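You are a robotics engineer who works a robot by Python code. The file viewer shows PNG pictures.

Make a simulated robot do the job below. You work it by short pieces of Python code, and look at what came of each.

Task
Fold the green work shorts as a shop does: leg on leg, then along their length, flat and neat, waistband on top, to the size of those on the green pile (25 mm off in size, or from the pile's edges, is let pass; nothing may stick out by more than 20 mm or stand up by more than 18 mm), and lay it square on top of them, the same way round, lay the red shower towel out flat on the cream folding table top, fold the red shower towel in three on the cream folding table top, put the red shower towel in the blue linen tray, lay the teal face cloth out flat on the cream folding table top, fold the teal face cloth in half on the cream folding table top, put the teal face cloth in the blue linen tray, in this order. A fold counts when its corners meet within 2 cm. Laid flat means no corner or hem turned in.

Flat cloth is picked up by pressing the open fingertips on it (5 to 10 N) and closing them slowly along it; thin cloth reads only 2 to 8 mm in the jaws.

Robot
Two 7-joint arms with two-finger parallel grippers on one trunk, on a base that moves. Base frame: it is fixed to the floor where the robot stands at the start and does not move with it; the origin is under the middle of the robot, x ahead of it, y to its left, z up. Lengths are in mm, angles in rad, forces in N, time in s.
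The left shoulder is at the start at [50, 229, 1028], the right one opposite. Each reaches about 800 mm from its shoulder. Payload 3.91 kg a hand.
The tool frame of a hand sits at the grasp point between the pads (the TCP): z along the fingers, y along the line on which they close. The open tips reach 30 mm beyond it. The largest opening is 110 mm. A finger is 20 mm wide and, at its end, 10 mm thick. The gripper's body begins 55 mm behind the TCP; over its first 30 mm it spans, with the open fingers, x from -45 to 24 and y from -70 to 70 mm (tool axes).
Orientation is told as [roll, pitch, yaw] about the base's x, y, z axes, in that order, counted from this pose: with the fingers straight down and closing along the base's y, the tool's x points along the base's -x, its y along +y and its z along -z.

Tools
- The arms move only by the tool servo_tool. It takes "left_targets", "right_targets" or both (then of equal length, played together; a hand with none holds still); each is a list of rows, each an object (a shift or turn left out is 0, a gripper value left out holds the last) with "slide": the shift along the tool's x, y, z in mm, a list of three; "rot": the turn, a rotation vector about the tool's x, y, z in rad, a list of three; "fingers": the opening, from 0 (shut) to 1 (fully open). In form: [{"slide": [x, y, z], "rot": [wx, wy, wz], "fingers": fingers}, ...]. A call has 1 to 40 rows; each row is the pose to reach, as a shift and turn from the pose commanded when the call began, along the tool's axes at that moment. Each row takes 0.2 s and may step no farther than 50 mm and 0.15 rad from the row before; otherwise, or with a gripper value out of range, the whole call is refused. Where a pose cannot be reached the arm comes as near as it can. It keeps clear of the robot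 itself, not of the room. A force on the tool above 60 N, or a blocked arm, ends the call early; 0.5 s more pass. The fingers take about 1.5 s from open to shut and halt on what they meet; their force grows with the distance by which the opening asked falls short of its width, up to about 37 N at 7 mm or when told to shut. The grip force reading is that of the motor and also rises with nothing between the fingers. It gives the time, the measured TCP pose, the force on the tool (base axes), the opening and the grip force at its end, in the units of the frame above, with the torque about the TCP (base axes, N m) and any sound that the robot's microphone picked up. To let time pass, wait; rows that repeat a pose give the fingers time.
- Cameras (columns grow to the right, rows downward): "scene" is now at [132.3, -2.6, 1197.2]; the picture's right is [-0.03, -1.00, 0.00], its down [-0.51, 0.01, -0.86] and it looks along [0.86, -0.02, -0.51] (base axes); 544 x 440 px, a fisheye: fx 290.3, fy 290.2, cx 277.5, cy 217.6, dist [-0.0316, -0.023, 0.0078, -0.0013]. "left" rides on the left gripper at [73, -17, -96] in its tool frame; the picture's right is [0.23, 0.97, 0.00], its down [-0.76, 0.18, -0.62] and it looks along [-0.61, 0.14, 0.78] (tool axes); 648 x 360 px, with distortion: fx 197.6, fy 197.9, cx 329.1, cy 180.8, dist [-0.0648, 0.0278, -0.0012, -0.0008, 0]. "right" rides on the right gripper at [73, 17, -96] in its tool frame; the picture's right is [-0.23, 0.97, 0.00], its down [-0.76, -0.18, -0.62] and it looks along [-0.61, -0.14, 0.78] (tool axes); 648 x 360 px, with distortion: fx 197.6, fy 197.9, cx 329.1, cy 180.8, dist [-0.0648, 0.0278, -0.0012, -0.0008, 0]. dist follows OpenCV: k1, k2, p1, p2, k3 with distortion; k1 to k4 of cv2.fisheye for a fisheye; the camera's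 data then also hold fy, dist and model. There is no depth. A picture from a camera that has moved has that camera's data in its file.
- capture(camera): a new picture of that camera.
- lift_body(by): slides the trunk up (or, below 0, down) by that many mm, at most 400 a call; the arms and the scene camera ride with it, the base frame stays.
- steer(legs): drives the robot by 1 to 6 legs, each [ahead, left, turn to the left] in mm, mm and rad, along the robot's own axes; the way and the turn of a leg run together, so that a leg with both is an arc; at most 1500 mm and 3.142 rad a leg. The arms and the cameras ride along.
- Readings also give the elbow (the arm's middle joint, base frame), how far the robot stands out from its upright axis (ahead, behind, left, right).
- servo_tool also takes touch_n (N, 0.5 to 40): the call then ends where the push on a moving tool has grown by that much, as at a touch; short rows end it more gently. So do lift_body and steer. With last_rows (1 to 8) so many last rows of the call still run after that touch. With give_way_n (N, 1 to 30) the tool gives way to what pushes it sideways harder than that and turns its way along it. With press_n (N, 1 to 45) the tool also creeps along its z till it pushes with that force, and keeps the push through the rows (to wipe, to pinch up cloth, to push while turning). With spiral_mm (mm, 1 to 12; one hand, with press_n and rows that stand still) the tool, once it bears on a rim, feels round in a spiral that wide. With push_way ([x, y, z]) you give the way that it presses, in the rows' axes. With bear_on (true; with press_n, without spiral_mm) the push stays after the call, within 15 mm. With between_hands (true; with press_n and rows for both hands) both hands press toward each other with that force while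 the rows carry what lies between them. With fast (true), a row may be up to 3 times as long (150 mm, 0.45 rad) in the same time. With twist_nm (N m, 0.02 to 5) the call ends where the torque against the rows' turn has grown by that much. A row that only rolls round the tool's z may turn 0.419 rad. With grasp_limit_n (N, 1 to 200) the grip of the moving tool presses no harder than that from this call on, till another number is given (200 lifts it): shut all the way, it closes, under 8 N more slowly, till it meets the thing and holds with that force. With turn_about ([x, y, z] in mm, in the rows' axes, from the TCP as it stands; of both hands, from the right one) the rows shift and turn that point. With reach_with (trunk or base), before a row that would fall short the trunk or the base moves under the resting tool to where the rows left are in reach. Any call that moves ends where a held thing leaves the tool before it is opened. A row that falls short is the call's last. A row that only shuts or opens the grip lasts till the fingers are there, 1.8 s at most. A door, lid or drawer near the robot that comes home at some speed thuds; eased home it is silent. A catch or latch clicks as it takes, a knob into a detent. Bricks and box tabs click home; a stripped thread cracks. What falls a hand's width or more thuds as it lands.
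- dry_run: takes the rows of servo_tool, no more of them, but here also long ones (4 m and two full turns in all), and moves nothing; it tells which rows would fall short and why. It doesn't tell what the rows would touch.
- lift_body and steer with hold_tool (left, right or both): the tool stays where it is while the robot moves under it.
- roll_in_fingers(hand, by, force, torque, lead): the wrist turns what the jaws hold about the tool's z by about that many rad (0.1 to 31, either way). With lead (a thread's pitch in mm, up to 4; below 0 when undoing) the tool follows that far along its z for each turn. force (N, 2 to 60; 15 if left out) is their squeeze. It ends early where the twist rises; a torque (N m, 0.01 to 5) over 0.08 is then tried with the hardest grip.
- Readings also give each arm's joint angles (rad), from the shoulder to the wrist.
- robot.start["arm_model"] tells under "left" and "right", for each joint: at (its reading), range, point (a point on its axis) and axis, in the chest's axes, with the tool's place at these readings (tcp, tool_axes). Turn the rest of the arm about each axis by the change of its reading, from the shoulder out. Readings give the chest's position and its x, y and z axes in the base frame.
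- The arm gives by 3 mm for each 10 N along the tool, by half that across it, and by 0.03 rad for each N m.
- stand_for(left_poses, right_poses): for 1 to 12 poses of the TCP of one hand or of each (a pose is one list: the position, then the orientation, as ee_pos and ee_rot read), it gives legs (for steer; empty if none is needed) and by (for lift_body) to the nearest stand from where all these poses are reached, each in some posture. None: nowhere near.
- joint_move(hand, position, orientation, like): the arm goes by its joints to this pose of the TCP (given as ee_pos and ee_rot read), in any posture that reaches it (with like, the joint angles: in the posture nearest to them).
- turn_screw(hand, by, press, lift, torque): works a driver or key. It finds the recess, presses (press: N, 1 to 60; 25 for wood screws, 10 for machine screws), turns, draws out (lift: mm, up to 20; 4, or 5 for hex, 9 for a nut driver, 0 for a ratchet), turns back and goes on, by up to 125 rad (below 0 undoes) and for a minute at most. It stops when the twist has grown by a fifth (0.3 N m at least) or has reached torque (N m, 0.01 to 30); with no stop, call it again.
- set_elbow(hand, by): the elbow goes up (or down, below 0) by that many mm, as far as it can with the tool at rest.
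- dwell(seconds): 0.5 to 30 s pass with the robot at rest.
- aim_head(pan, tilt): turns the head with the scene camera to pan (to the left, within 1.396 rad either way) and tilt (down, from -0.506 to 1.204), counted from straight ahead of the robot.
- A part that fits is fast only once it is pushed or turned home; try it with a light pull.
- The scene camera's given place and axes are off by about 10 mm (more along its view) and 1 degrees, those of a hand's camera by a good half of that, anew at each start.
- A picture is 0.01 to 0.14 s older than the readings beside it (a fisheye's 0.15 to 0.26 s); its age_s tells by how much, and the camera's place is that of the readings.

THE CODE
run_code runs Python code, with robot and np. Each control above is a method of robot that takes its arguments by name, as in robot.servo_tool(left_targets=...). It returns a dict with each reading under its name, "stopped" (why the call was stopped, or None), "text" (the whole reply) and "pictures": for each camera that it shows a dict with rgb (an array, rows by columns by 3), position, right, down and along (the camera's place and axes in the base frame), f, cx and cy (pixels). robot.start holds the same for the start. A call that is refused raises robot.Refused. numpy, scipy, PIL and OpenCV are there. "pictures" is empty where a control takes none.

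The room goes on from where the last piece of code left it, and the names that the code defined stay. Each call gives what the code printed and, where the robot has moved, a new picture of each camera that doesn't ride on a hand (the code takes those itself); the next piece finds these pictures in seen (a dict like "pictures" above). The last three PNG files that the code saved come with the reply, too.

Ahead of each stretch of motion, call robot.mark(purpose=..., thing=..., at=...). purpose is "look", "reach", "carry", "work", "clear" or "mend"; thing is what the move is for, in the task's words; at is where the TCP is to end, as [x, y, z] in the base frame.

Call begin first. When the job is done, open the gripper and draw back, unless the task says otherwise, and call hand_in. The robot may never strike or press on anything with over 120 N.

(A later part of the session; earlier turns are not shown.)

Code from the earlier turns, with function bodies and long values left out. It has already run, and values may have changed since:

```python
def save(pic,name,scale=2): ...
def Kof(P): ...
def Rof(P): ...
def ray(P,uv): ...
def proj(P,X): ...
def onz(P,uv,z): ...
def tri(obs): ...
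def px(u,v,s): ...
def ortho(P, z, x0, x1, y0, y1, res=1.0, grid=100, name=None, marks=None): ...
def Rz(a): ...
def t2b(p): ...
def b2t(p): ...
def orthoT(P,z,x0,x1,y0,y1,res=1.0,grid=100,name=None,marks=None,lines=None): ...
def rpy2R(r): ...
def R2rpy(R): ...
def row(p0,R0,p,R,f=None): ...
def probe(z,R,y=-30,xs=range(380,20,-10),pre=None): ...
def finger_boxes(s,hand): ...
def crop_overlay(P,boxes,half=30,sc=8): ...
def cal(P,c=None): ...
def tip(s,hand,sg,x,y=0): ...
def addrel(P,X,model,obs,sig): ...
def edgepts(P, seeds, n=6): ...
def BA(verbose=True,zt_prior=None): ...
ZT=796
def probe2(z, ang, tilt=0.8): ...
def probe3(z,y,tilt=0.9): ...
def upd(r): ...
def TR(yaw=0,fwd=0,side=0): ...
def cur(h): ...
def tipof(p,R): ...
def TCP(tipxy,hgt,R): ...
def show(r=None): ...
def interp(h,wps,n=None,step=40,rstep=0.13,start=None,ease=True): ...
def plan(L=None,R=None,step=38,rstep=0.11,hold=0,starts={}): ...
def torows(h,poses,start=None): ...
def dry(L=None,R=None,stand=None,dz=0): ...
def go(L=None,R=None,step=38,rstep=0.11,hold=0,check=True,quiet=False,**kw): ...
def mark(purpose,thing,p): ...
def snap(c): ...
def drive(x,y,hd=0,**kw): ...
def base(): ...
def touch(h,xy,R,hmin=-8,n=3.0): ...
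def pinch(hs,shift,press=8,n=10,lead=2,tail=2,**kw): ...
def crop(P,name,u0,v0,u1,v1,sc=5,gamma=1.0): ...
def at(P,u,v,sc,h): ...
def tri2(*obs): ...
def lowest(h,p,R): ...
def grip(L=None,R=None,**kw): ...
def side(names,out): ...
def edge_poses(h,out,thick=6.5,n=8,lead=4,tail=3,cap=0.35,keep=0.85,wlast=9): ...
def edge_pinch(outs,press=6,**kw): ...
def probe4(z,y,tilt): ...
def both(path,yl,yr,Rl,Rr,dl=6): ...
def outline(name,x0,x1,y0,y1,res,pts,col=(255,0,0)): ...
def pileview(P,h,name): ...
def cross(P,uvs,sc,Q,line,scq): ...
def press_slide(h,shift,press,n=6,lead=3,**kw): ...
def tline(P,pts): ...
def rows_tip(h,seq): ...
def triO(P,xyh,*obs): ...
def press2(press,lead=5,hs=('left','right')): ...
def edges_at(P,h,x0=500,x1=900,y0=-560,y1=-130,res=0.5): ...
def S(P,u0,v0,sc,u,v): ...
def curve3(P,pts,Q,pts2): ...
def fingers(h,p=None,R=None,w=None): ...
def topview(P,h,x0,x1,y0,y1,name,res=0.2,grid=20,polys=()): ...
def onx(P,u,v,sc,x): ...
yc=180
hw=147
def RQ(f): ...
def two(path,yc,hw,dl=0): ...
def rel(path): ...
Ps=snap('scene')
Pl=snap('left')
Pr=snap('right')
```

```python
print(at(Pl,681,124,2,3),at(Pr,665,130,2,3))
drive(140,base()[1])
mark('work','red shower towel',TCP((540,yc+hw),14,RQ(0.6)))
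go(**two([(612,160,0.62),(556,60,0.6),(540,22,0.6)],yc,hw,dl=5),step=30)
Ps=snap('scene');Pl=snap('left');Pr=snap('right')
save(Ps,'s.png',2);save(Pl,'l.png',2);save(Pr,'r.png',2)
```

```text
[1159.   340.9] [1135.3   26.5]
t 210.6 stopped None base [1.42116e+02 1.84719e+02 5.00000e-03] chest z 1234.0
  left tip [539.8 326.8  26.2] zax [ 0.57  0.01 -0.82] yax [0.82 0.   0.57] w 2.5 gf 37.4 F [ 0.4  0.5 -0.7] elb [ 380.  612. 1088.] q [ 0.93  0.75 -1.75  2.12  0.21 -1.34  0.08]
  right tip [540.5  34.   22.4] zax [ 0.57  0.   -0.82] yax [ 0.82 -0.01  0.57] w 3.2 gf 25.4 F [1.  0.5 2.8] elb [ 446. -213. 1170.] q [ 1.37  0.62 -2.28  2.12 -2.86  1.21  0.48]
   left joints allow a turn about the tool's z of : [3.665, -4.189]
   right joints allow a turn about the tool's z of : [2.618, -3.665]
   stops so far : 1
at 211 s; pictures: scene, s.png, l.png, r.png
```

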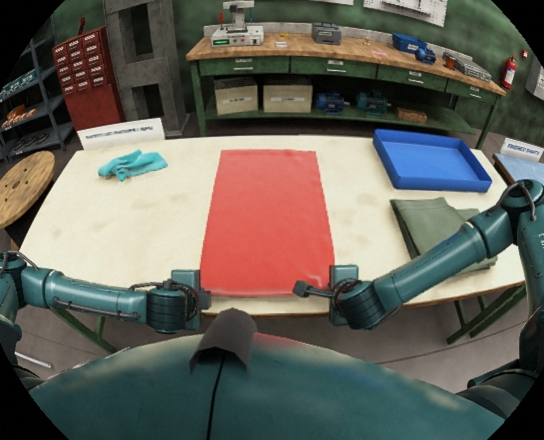

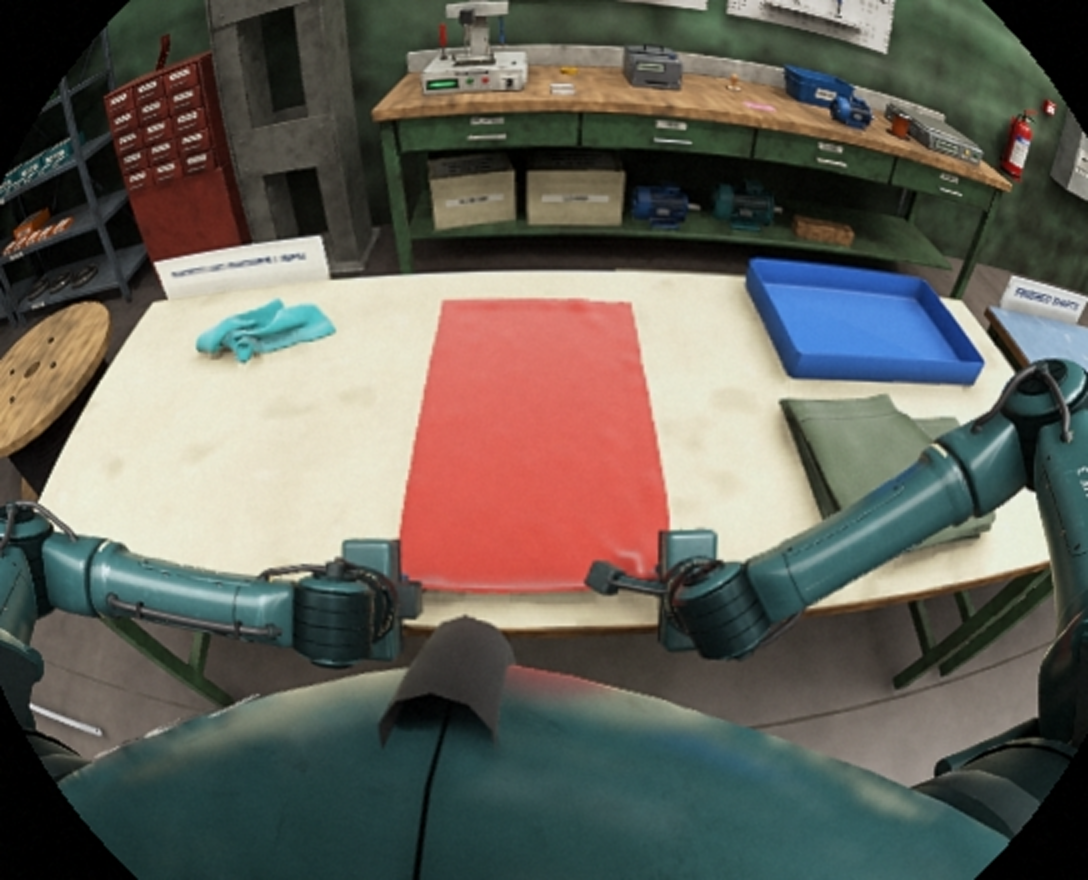

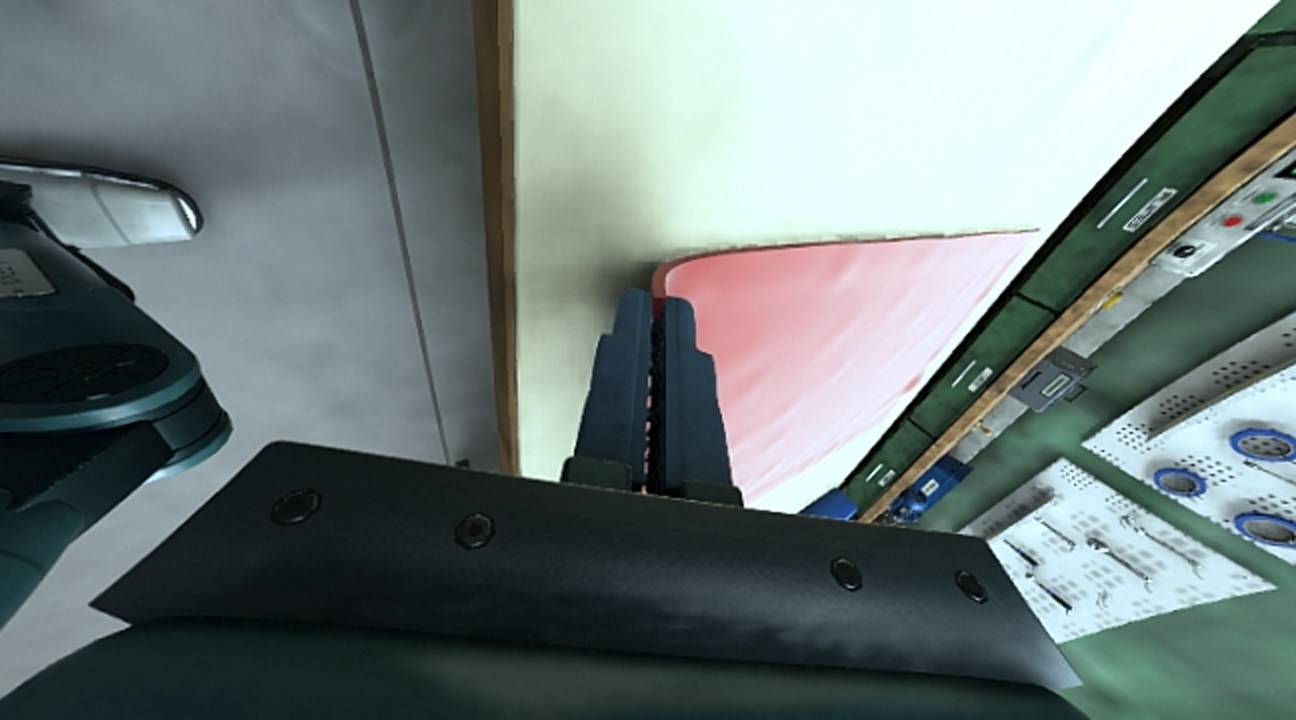

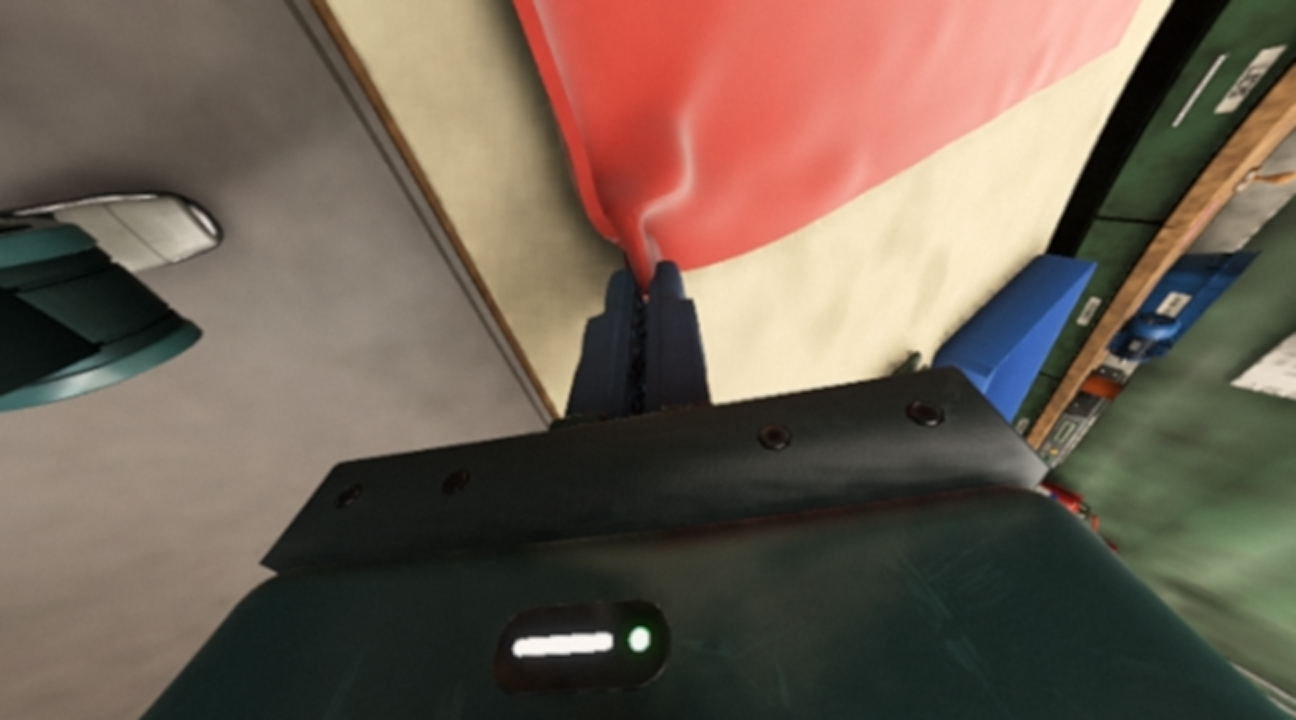

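```python
mark('clear','red shower towel',TCP((530,yc+hw),95,RQ(0.15)))
grip(L=0.17,R=0.17)
w=two([(522,30,0.58),(505,55,0.45),(530,95,0.15)],yc,hw,dl=5)
for k in w: w[k]=[(p,R_,f) for (p,R_),f in zip(w[k],(0.17,0.25,0.36))]
go(**w,step=25)
Ps=snap('scene');Pl=snap('left');Pr=snap('right')
orthoT(cal(Ps),ZT+3,460,1160,-60,420,0.7,grid=50,name='s.png');save(Pl,'l.png',2);save(Pr,'r.png',2)
```

```text
t 213.0 stopped None base [1.42048e+02 1.84364e+02 5.00000e-03] chest z 1234.1
  left tip [530.8 327.1 100.7] zax [ 0.15 -0.   -0.99] yax [0.99 0.   0.15] w 39.7 gf 0.1 F [-0.   0.3 -0.4] elb [ 410.  614. 1142.] q [ 1.17  0.76 -1.54  2.09  1.05 -1.47 -0.22]
  right tip [530.1  34.1  95.7] zax [ 0.15  0.01 -0.99] yax [ 0.99 -0.    0.15] w 39.8 gf 0.0 F [-0.4 -0.4  0. ] elb [ 443. -228. 1250.] q [ 1.68  0.69 -2.14  2.1  -1.93  1.08 -0.05]
   left joints allow a turn about the tool's z of : [2.967, -3.665]
   right joints allow a turn about the tool's z of : [3.316, -2.967]
   stops so far : 1
at 213 s; pictures: scene, s.png, l.png, r.png
```

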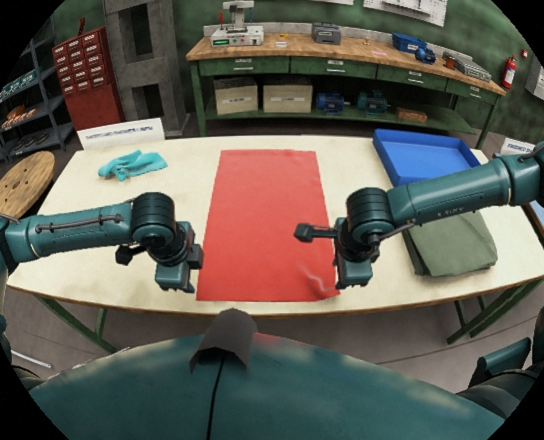

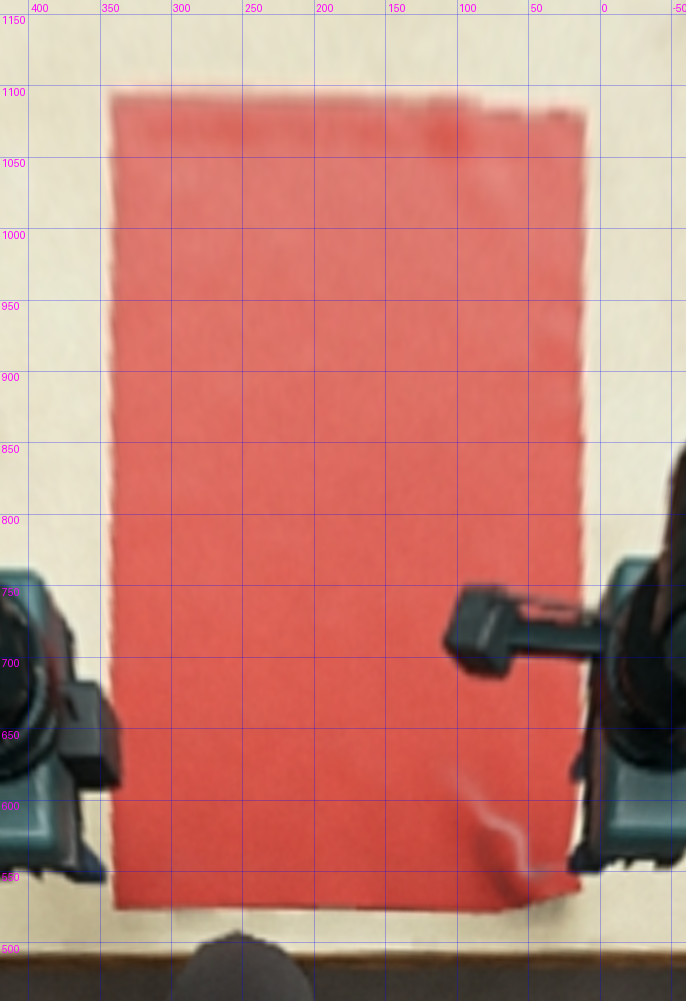

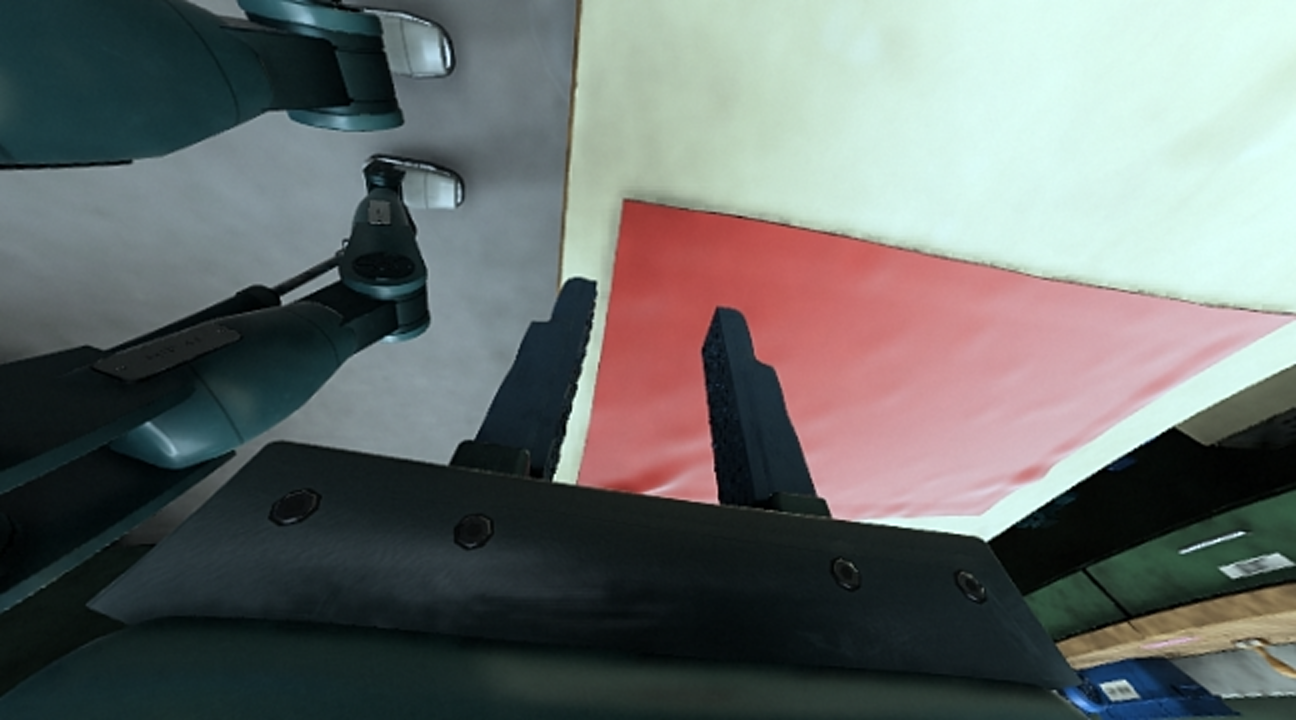

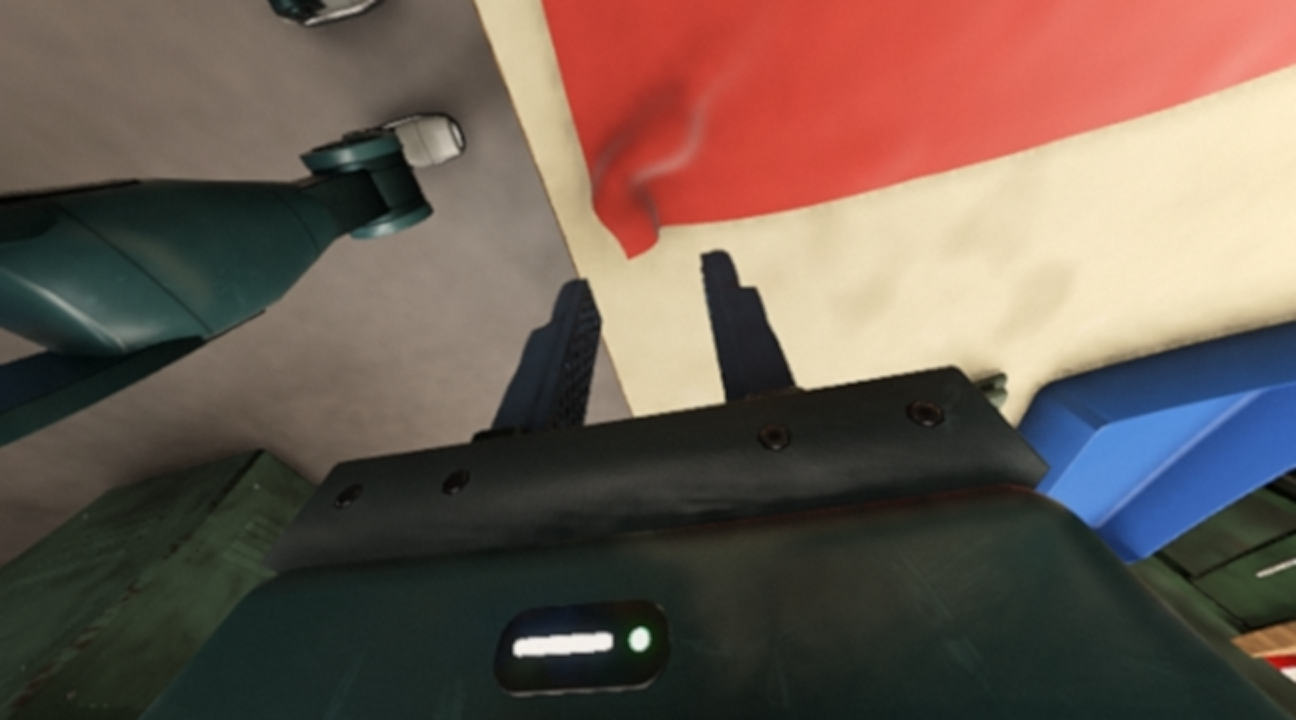

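```python
print('corner',triO(Ps,(537,14,3),(Pr,629,259,2)))
print('ridge',triO(Ps,(548,50,3),(Pr,636,181,2)),triO(Ps,(577,55,3),(Pr,691,160,2)))
topview(Pr,4,480,660,-20,140,'r.png',res=0.2);topview(Ps,4,480,660,-20,140,'s.png',res=0.2)
print([at(Pl,625,199,2,4)])
```

```text
corner (array([526. ,  19.4,  26.2]), [0.8, 0.8])
ridge (array([539.8,  53.6,  18.9]), [0.3, 0.3]) (array([568.8,  57.2,  17.9]), [0.7, 0.7])
[array([528.6, 336. ])]
at 213 s; pictures: r.png, s.png
```

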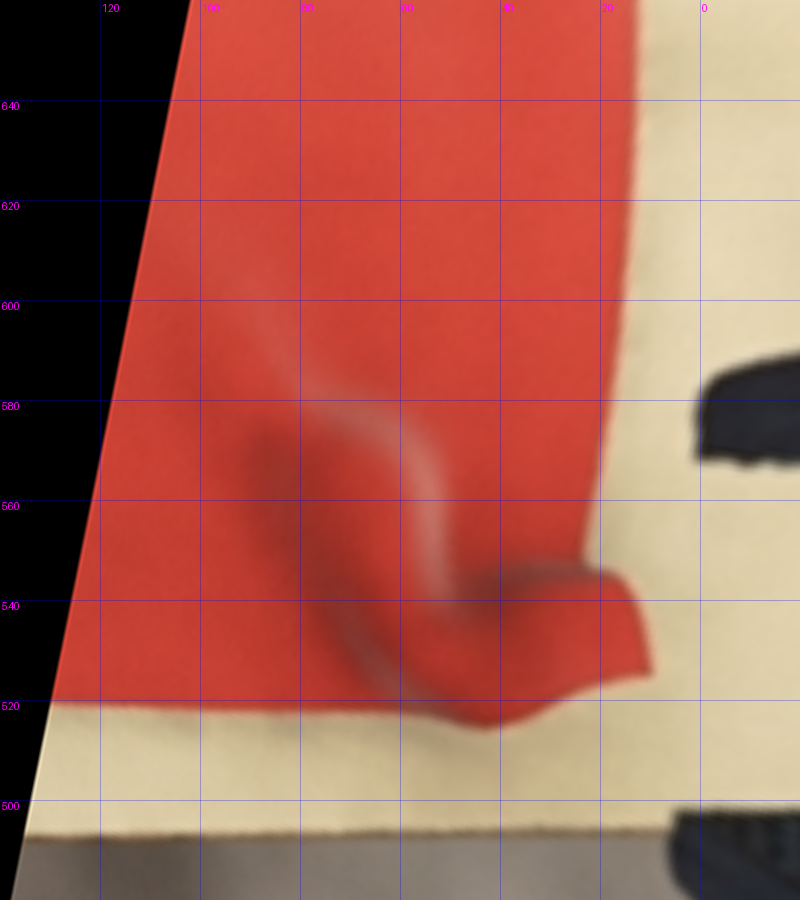

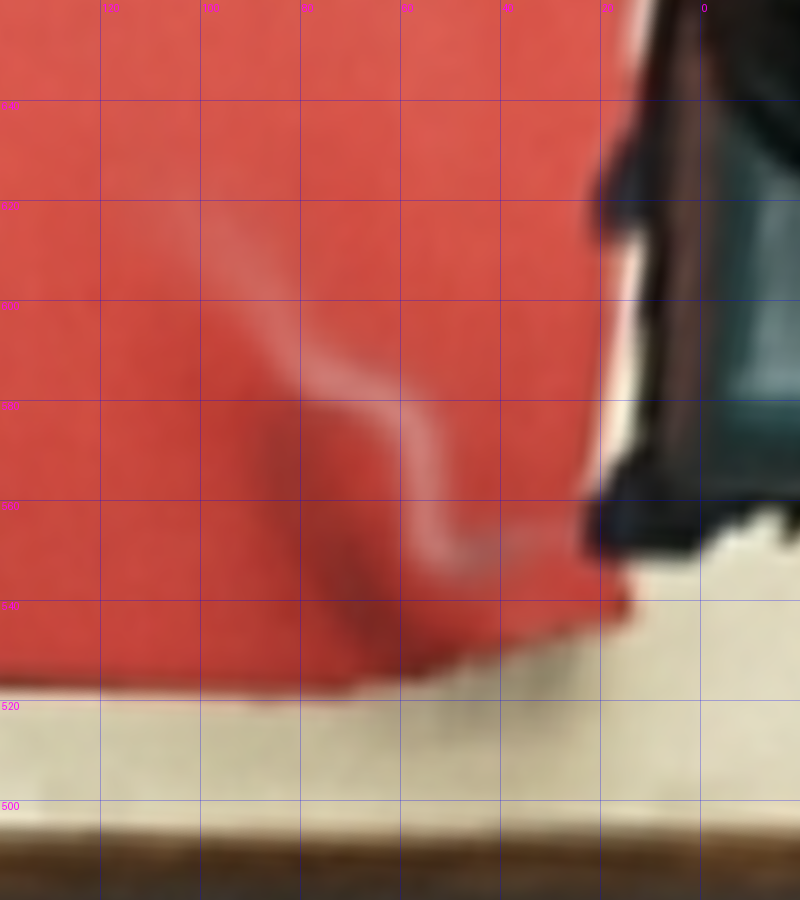

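```python
Rw=RQ(0.12)
mark('work','red shower towel',TCP((530,24),7,Rw))
go(R=[(TCP((585,80),55,Rw),Rw,0.06),(TCP((600,92),16,Rw),Rw,0.0)],step=25,quiet=True)
go(R=[(TCP((585,78),9,Rw),Rw),(TCP((556,54),8.5,Rw),Rw),(TCP((533,26),8.5,Rw),Rw)],step=10)
press2(10,lead=6,hs=('right',));show()
Pr=snap('right');save(Pr,'l.png',2)
mark('clear','red shower towel',TCP((532,28),70,Rw))
go(R=[(TCP((532,26),22,Rw),Rw,0.0),(TCP((532,26),70,Rw),Rw,0.36)],step=25)
Ps=snap('scene');Pr=snap('right')
topview(Pr,4,480,660,-20,140,'r.png',res=0.2);topview(Ps,4,480,660,-20,140,'s.png',res=0.2)
```

```text
t 217.1 stopped None base [1.42101e+02 1.84495e+02 5.00000e-03] chest z 1233.9
  left tip [530.5 327.4 100.2] zax [ 0.15 -0.   -0.99] yax [0.99 0.   0.15] w 39.7 gf 0.1 F [-0.1  0.4 -0.4] elb [ 410.  614. 1141.] q [ 1.17  0.76 -1.54  2.09  1.05 -1.47 -0.22]
  right tip [533.2  25.4   8.3] zax [ 0.13 -0.   -0.99] yax [ 0.99 -0.    0.13] w 0.0 gf 28.7 F [0.4 0.3 0.8] elb [ 452. -211. 1200.] q [ 1.49  0.62 -2.21  1.92 -2.07  0.95 -0.06]
   right joints allow a turn about the tool's z of : [3.316, -3.142]
   stops so far : 1
t 218.4 stopped None base [1.41286e+02 1.84370e+02 5.00000e-03] chest z 1234.1
  left tip [529.7 327.2 100.4] zax [ 0.15 -0.   -0.99] yax [0.99 0.   0.15] w 39.7 gf 0.0 F [-0.3  0.4 -0.3] elb [ 410.  614. 1141.] q [ 1.17  0.76 -1.54  2.09  1.05 -1.47 -0.22]
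  right tip [533.3  25.6   6.3] zax [ 0.12 -0.   -0.99] yax [0.99 0.   0.12] w 0.0 gf 28.9 F [-1.1 -1.8  9.5] elb [ 453. -211. 1198.] q [ 1.48  0.62 -2.21  1.91 -2.07  0.95 -0.06]
   left_mean force : [0.05, 0.33, -0.42]
   right_mean force : [-1.65, -0.7, 7.87]
   right joints allow a turn about the tool's z of : [3.316, -3.142]
   stops so far : 1
t 219.6 stopped None base [1.42101e+02 1.84495e+02 5.00000e-03] chest z 1233.9
  left tip [530.3 327.2 100.4] zax [ 0.15 -0.   -0.99] yax [0.99 0.   0.15] w 39.7 gf 0.1 F [-0.   0.3 -0.5] elb [ 410.  614. 1141.] q [ 1.17  0.76 -1.54  2.09  1.05 -1.47 -0.22]
  right tip [532.7  26.   66.4] zax [ 0.12 -0.   -0.99] yax [0.99 0.   0.12] w 39.4 gf 0.1 F [-0.1 -0.3  0.1] elb [ 444. -226. 1232.] q [ 1.61  0.68 -2.15  2.03 -1.95  1.04 -0.1 ]
   right joints allow a turn about the tool's z of : [3.316, -2.967]
   stops so far : 1
at 220 s; pictures: scene, l.png, r.png, s.png
```

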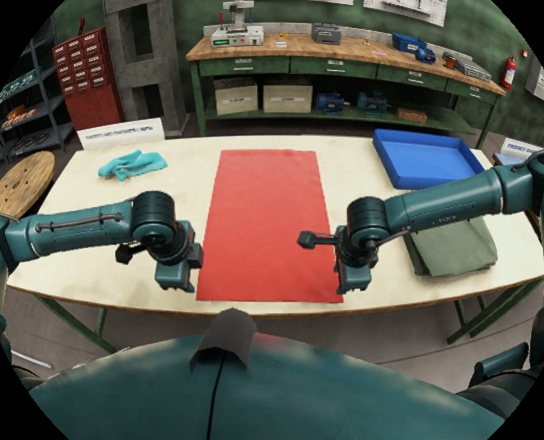

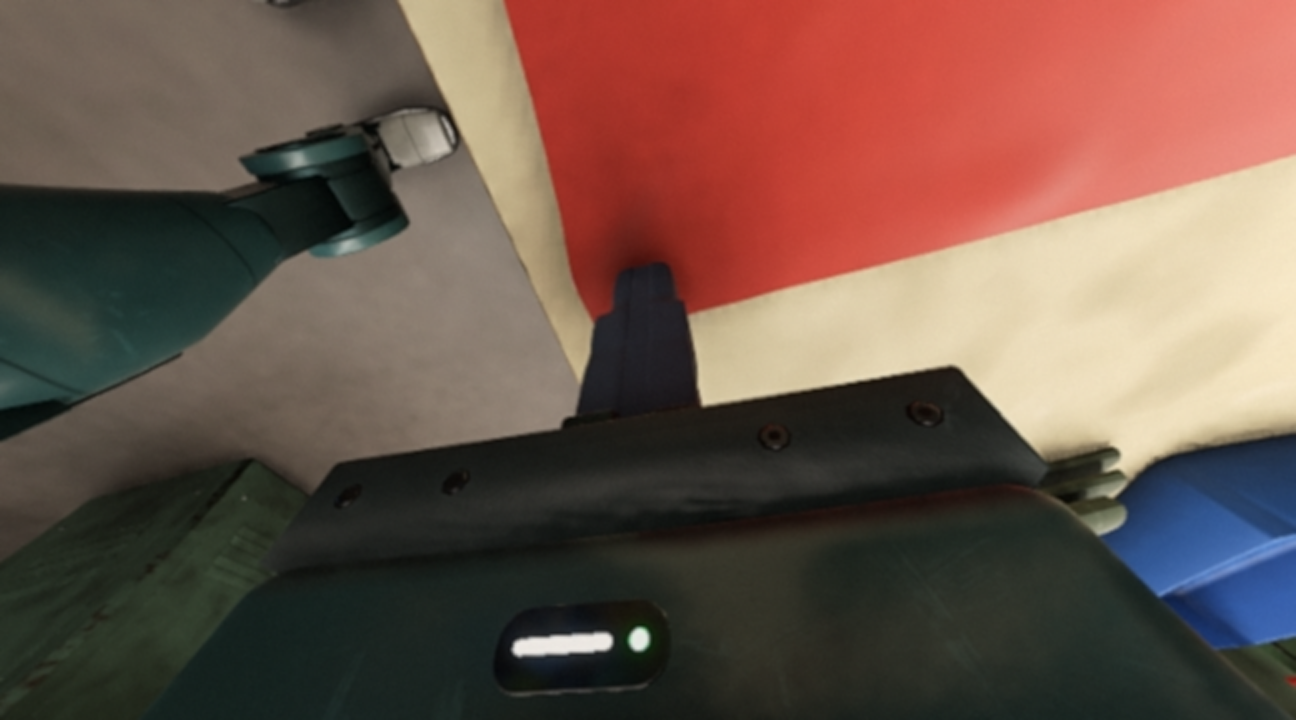

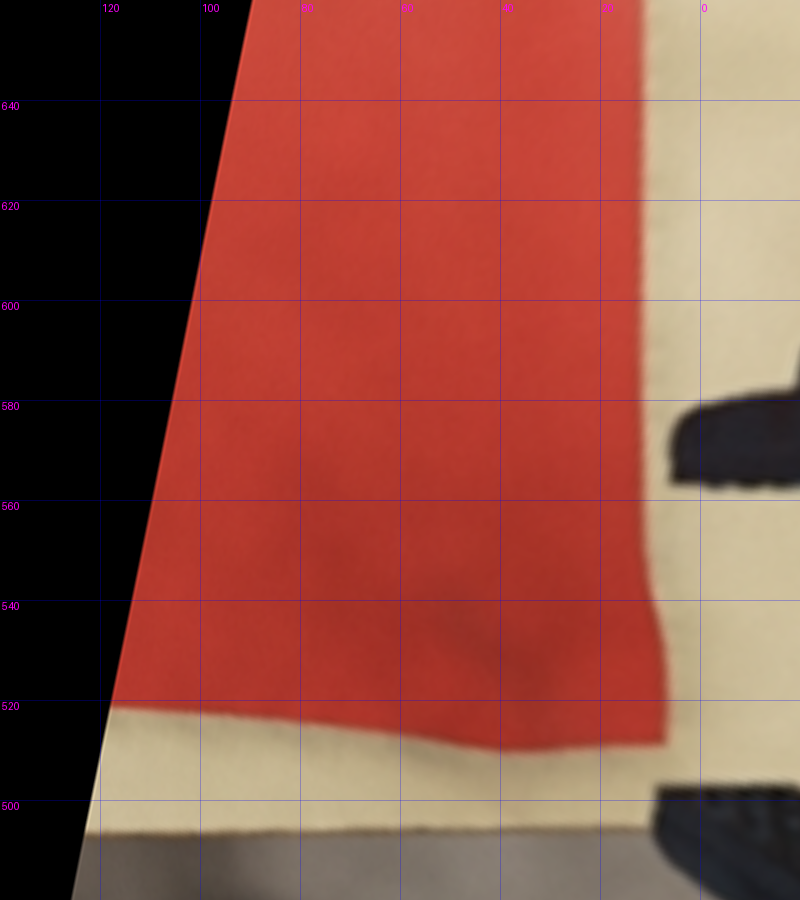

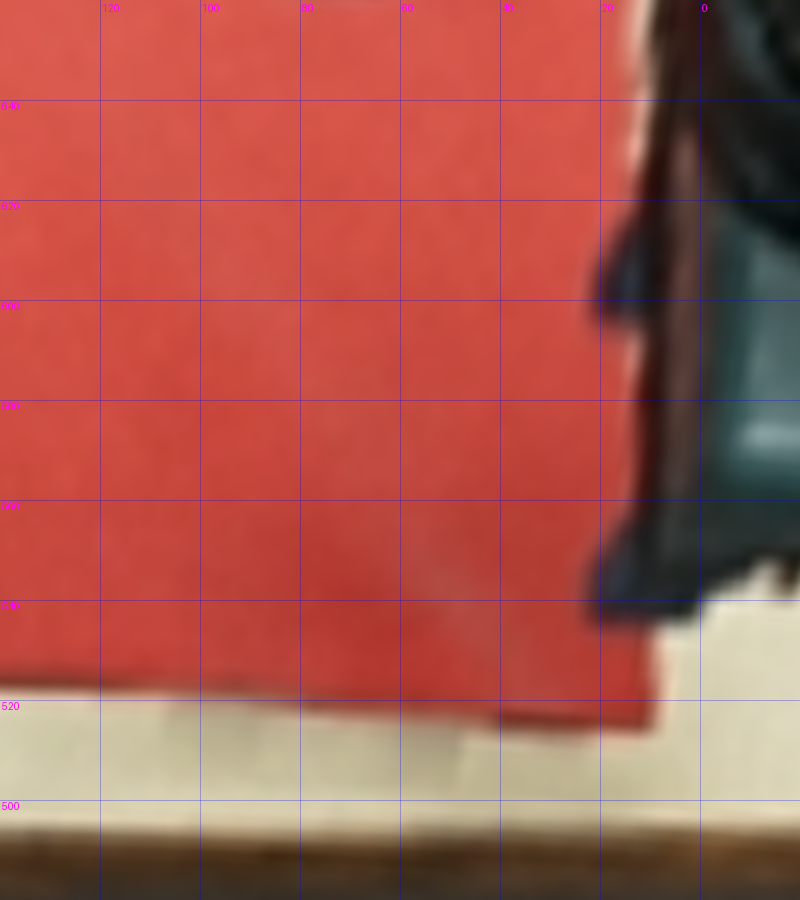

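```python
upd(robot.dwell(seconds=1.5))
Pl=snap('left');Ps=snap('scene');crop(Ps,'s.png',185,135,355,315,6,1.3)
mark('reach','red shower towel',TCP((539,324),8,Rw))
go(L=[(TCP((539,324),22,Rw),Rw,0.3)],R=[(TCP((524,23),19,Rw),Rw,0.3)],step=28)
Pl=snap('left');Pr=snap('right')
topview(Pl,6,480,600,280,400,'l.png',polys=fingers('left'));topview(Pr,6,480,600,-20,100,'r.png',polys=fingers('right'))
```

```text
t 222.3 stopped None base [1.42101e+02 1.84495e+02 5.00000e-03] chest z 1234.2
  left tip [539.  323.8  21.7] zax [ 0.12  0.   -0.99] yax [0.99 0.01 0.12] w 34.7 gf 0.0 F [-0.   0.5 -0.6] elb [ 408.  597. 1107.] q [ 1.04  0.69 -1.6   1.9   0.94 -1.33 -0.27]
  right tip [523.9  23.4  18.8] zax [ 0.12  0.   -0.99] yax [0.99 0.   0.12] w 32.3 gf 0.0 F [-0.2 -0.1  0.2] elb [ 448. -219. 1205.] q [ 1.5   0.65 -2.2   1.97 -2.07  0.97 -0.04]
   left joints allow a turn about the tool's z of : [3.142, -4.189]
   right joints allow a turn about the tool's z of : [3.316, -3.142]
   stops so far : 1
at 222 s; pictures: scene, s.png, l.png, r.png
```

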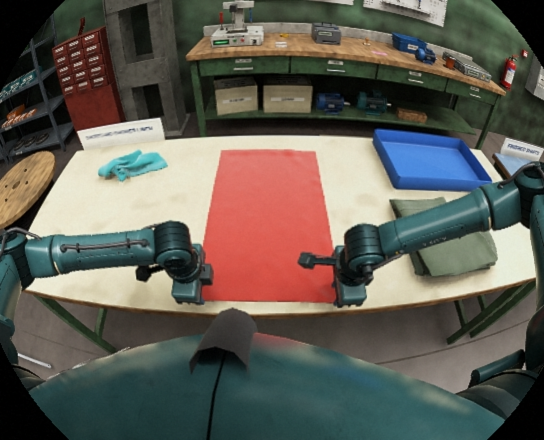

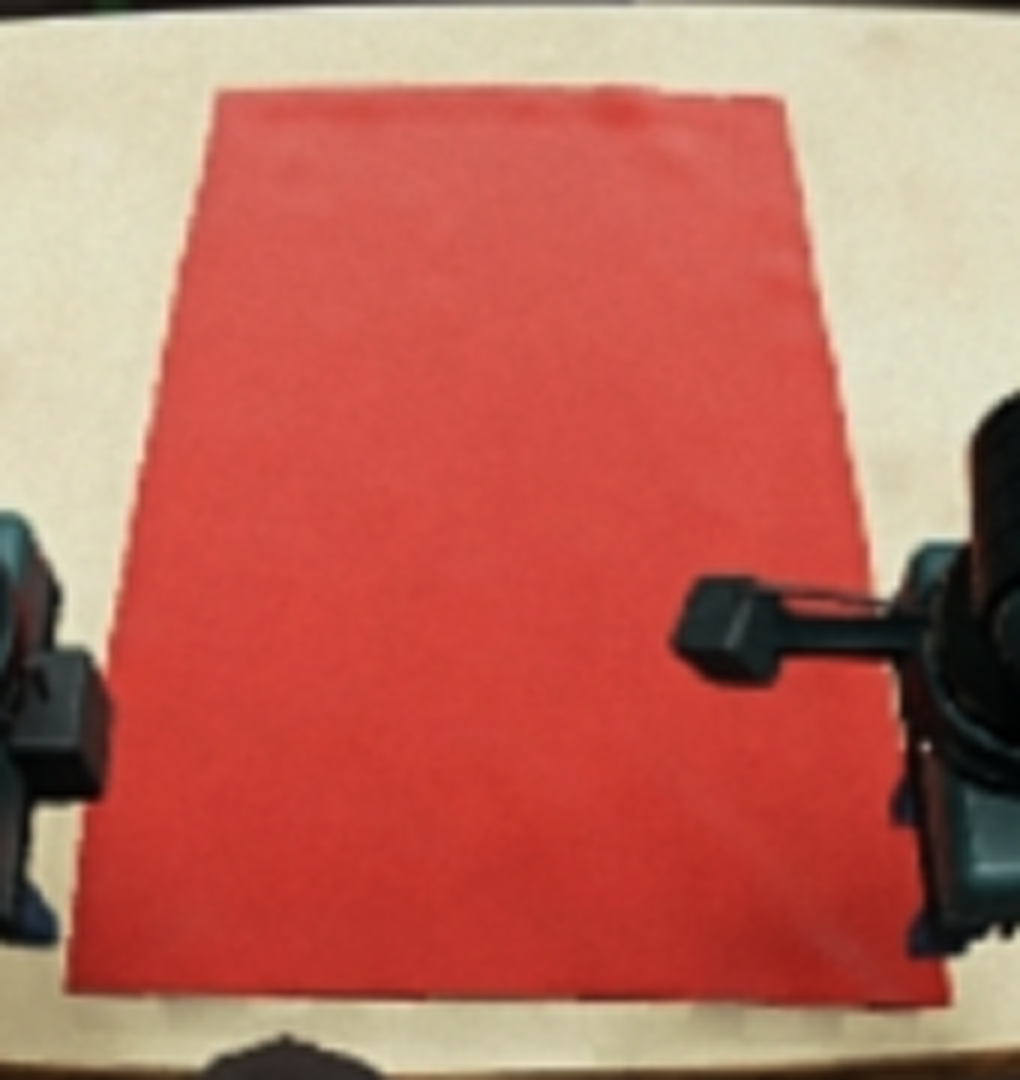

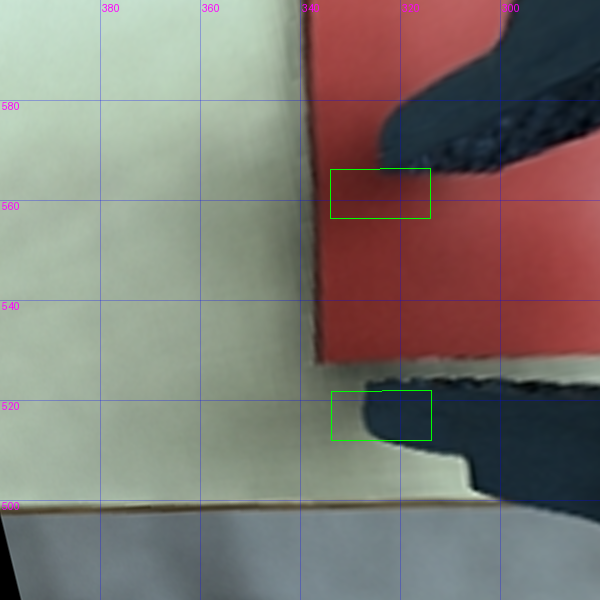

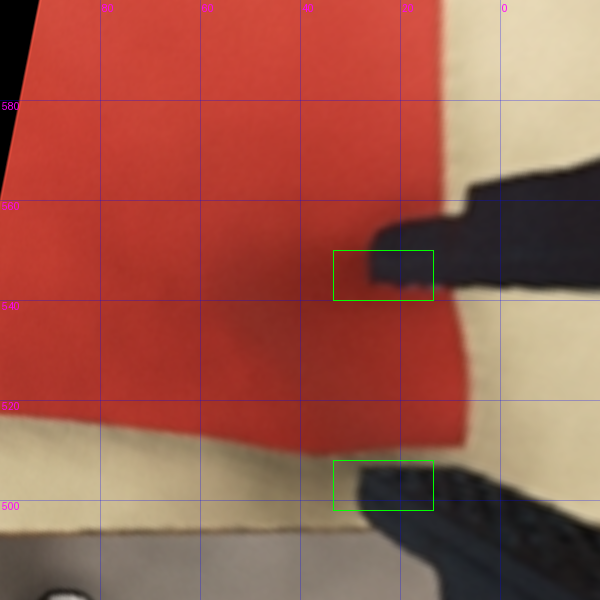

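```python
mark('work','red shower towel',TCP((550,324),10,Rw))
go(L=[(TCP((539,324),14,Rw),Rw)],R=[(TCP((522,23),10,Rw),Rw)],step=12,quiet=True)
edge_pinch({'left':(-1,0),'right':(-1,0)},press=6.5,thick=4.5,lead=5)
Pl=snap('left');Pr=snap('right')
crop(Pl,'l.png',230,55,440,255,4,0.9);crop(Pr,'r.png',230,30,440,230,4,0.8)
```

```text
t 226.3 stopped None base [1.40762e+02 1.84583e+02 5.00000e-03] chest z 1234.3
  left tip [550.7 323.6  12.2] zax [ 0.35 -0.   -0.94] yax [ 0.94 -0.    0.35] w 3.8 gf 24.4 F [-4.2  0.7  6.3] elb [ 394.  602. 1094.] q [ 0.97  0.72 -1.65  1.97  0.6  -1.27 -0.14]
  right tip [534.7  23.3   7. ] zax [ 0.35  0.   -0.94] yax [ 0.94 -0.    0.35] w 3.5 gf 24.6 F [-0.7 -0.1  7.2] elb [ 441. -223. 1180.] q [ 1.4   0.67 -2.21  2.03 -2.5   1.03  0.22]
   left_mean force : [-3.47, 2.33, 6.3]
   right_mean force : [-0.45, 0.37, 7.11]
   left joints allow a turn about the tool's z of : [3.491, -4.189]
   right joints allow a turn about the tool's z of : [3.665, -3.491]
   stops so far : 1
at 226 s; pictures: scene, l.png, r.png
```

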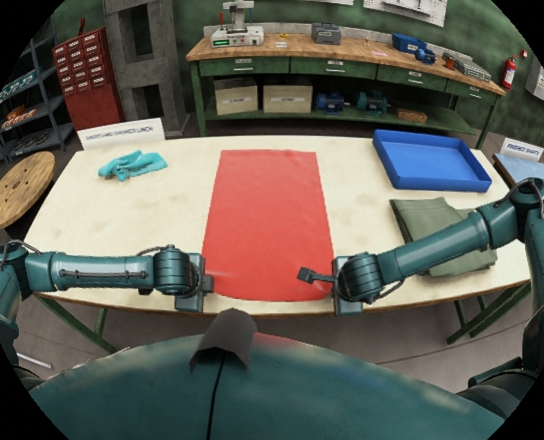

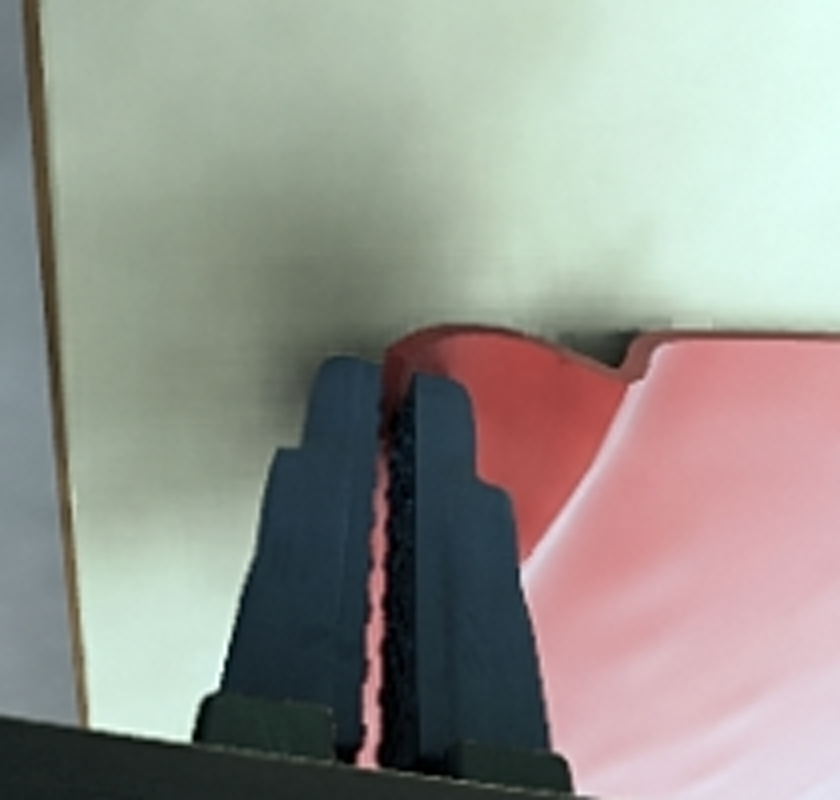

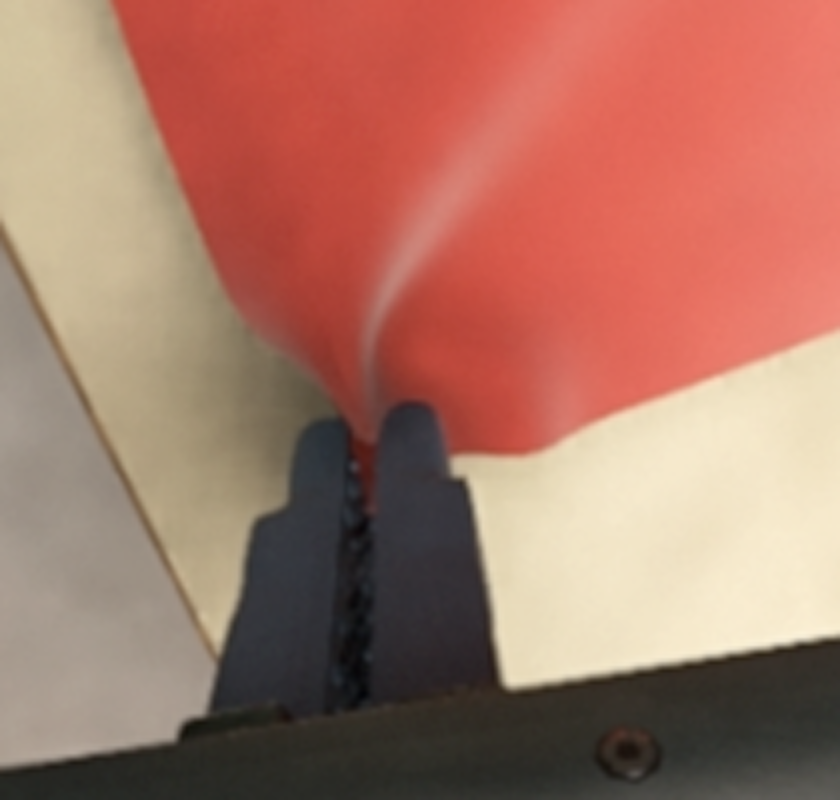

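```python
def two2(path,yl,yr,dxl=0,dl=5):
    return dict(L=[(TCP((x+dxl,yl),h+dl,RQ(f)),RQ(f)) for x,h,f in path],R=[(TCP((x,yr),h,RQ(f)),RQ(f)) for x,h,f in path])
mark('work','red shower towel',TCP((410,324),160,RQ(-0.2)))
go(**two2([(518,55,0.25),(465,122,0.0),(408,160,-0.2)],324,23,dxl=7),step=22)
Ps=snap('scene');Pl=snap('left');Pr=snap('right')
orthoT(cal(Ps),ZT+3,460,1160,-60,420,0.7,grid=50,name='s.png');save(Pl,'l.png',2);save(Pr,'r.png',2)
```

```text
t 228.9 stopped None base [1.42048e+02 1.84364e+02 5.00000e-03] chest z 1234.4
  left tip [415.4 325.  162.7] zax [-0.2  -0.01 -0.98] yax [ 0.98  0.   -0.2 ] w 2.5 gf 37.1 F [ 0.2  0.3 -0.6] elb [ 407.  621. 1151.] q [ 1.19  0.79 -1.4   2.29  1.5  -1.68 -0.09]
  right tip [409.   22.6 158.8] zax [-0.2  -0.   -0.98] yax [ 0.98  0.   -0.2 ] w 3.4 gf 24.6 F [ 0.2  0.2 -0.3] elb [ 415. -258. 1272.] q [ 1.78  0.82 -2.05  2.33 -1.48  1.26 -0.13]
   left joints allow a turn about the tool's z of : [2.793, -3.142]
   right joints allow a turn about the tool's z of : [3.142, -2.793]
   stops so far : 1
at 229 s; pictures: scene, s.png, l.png, r.png
```

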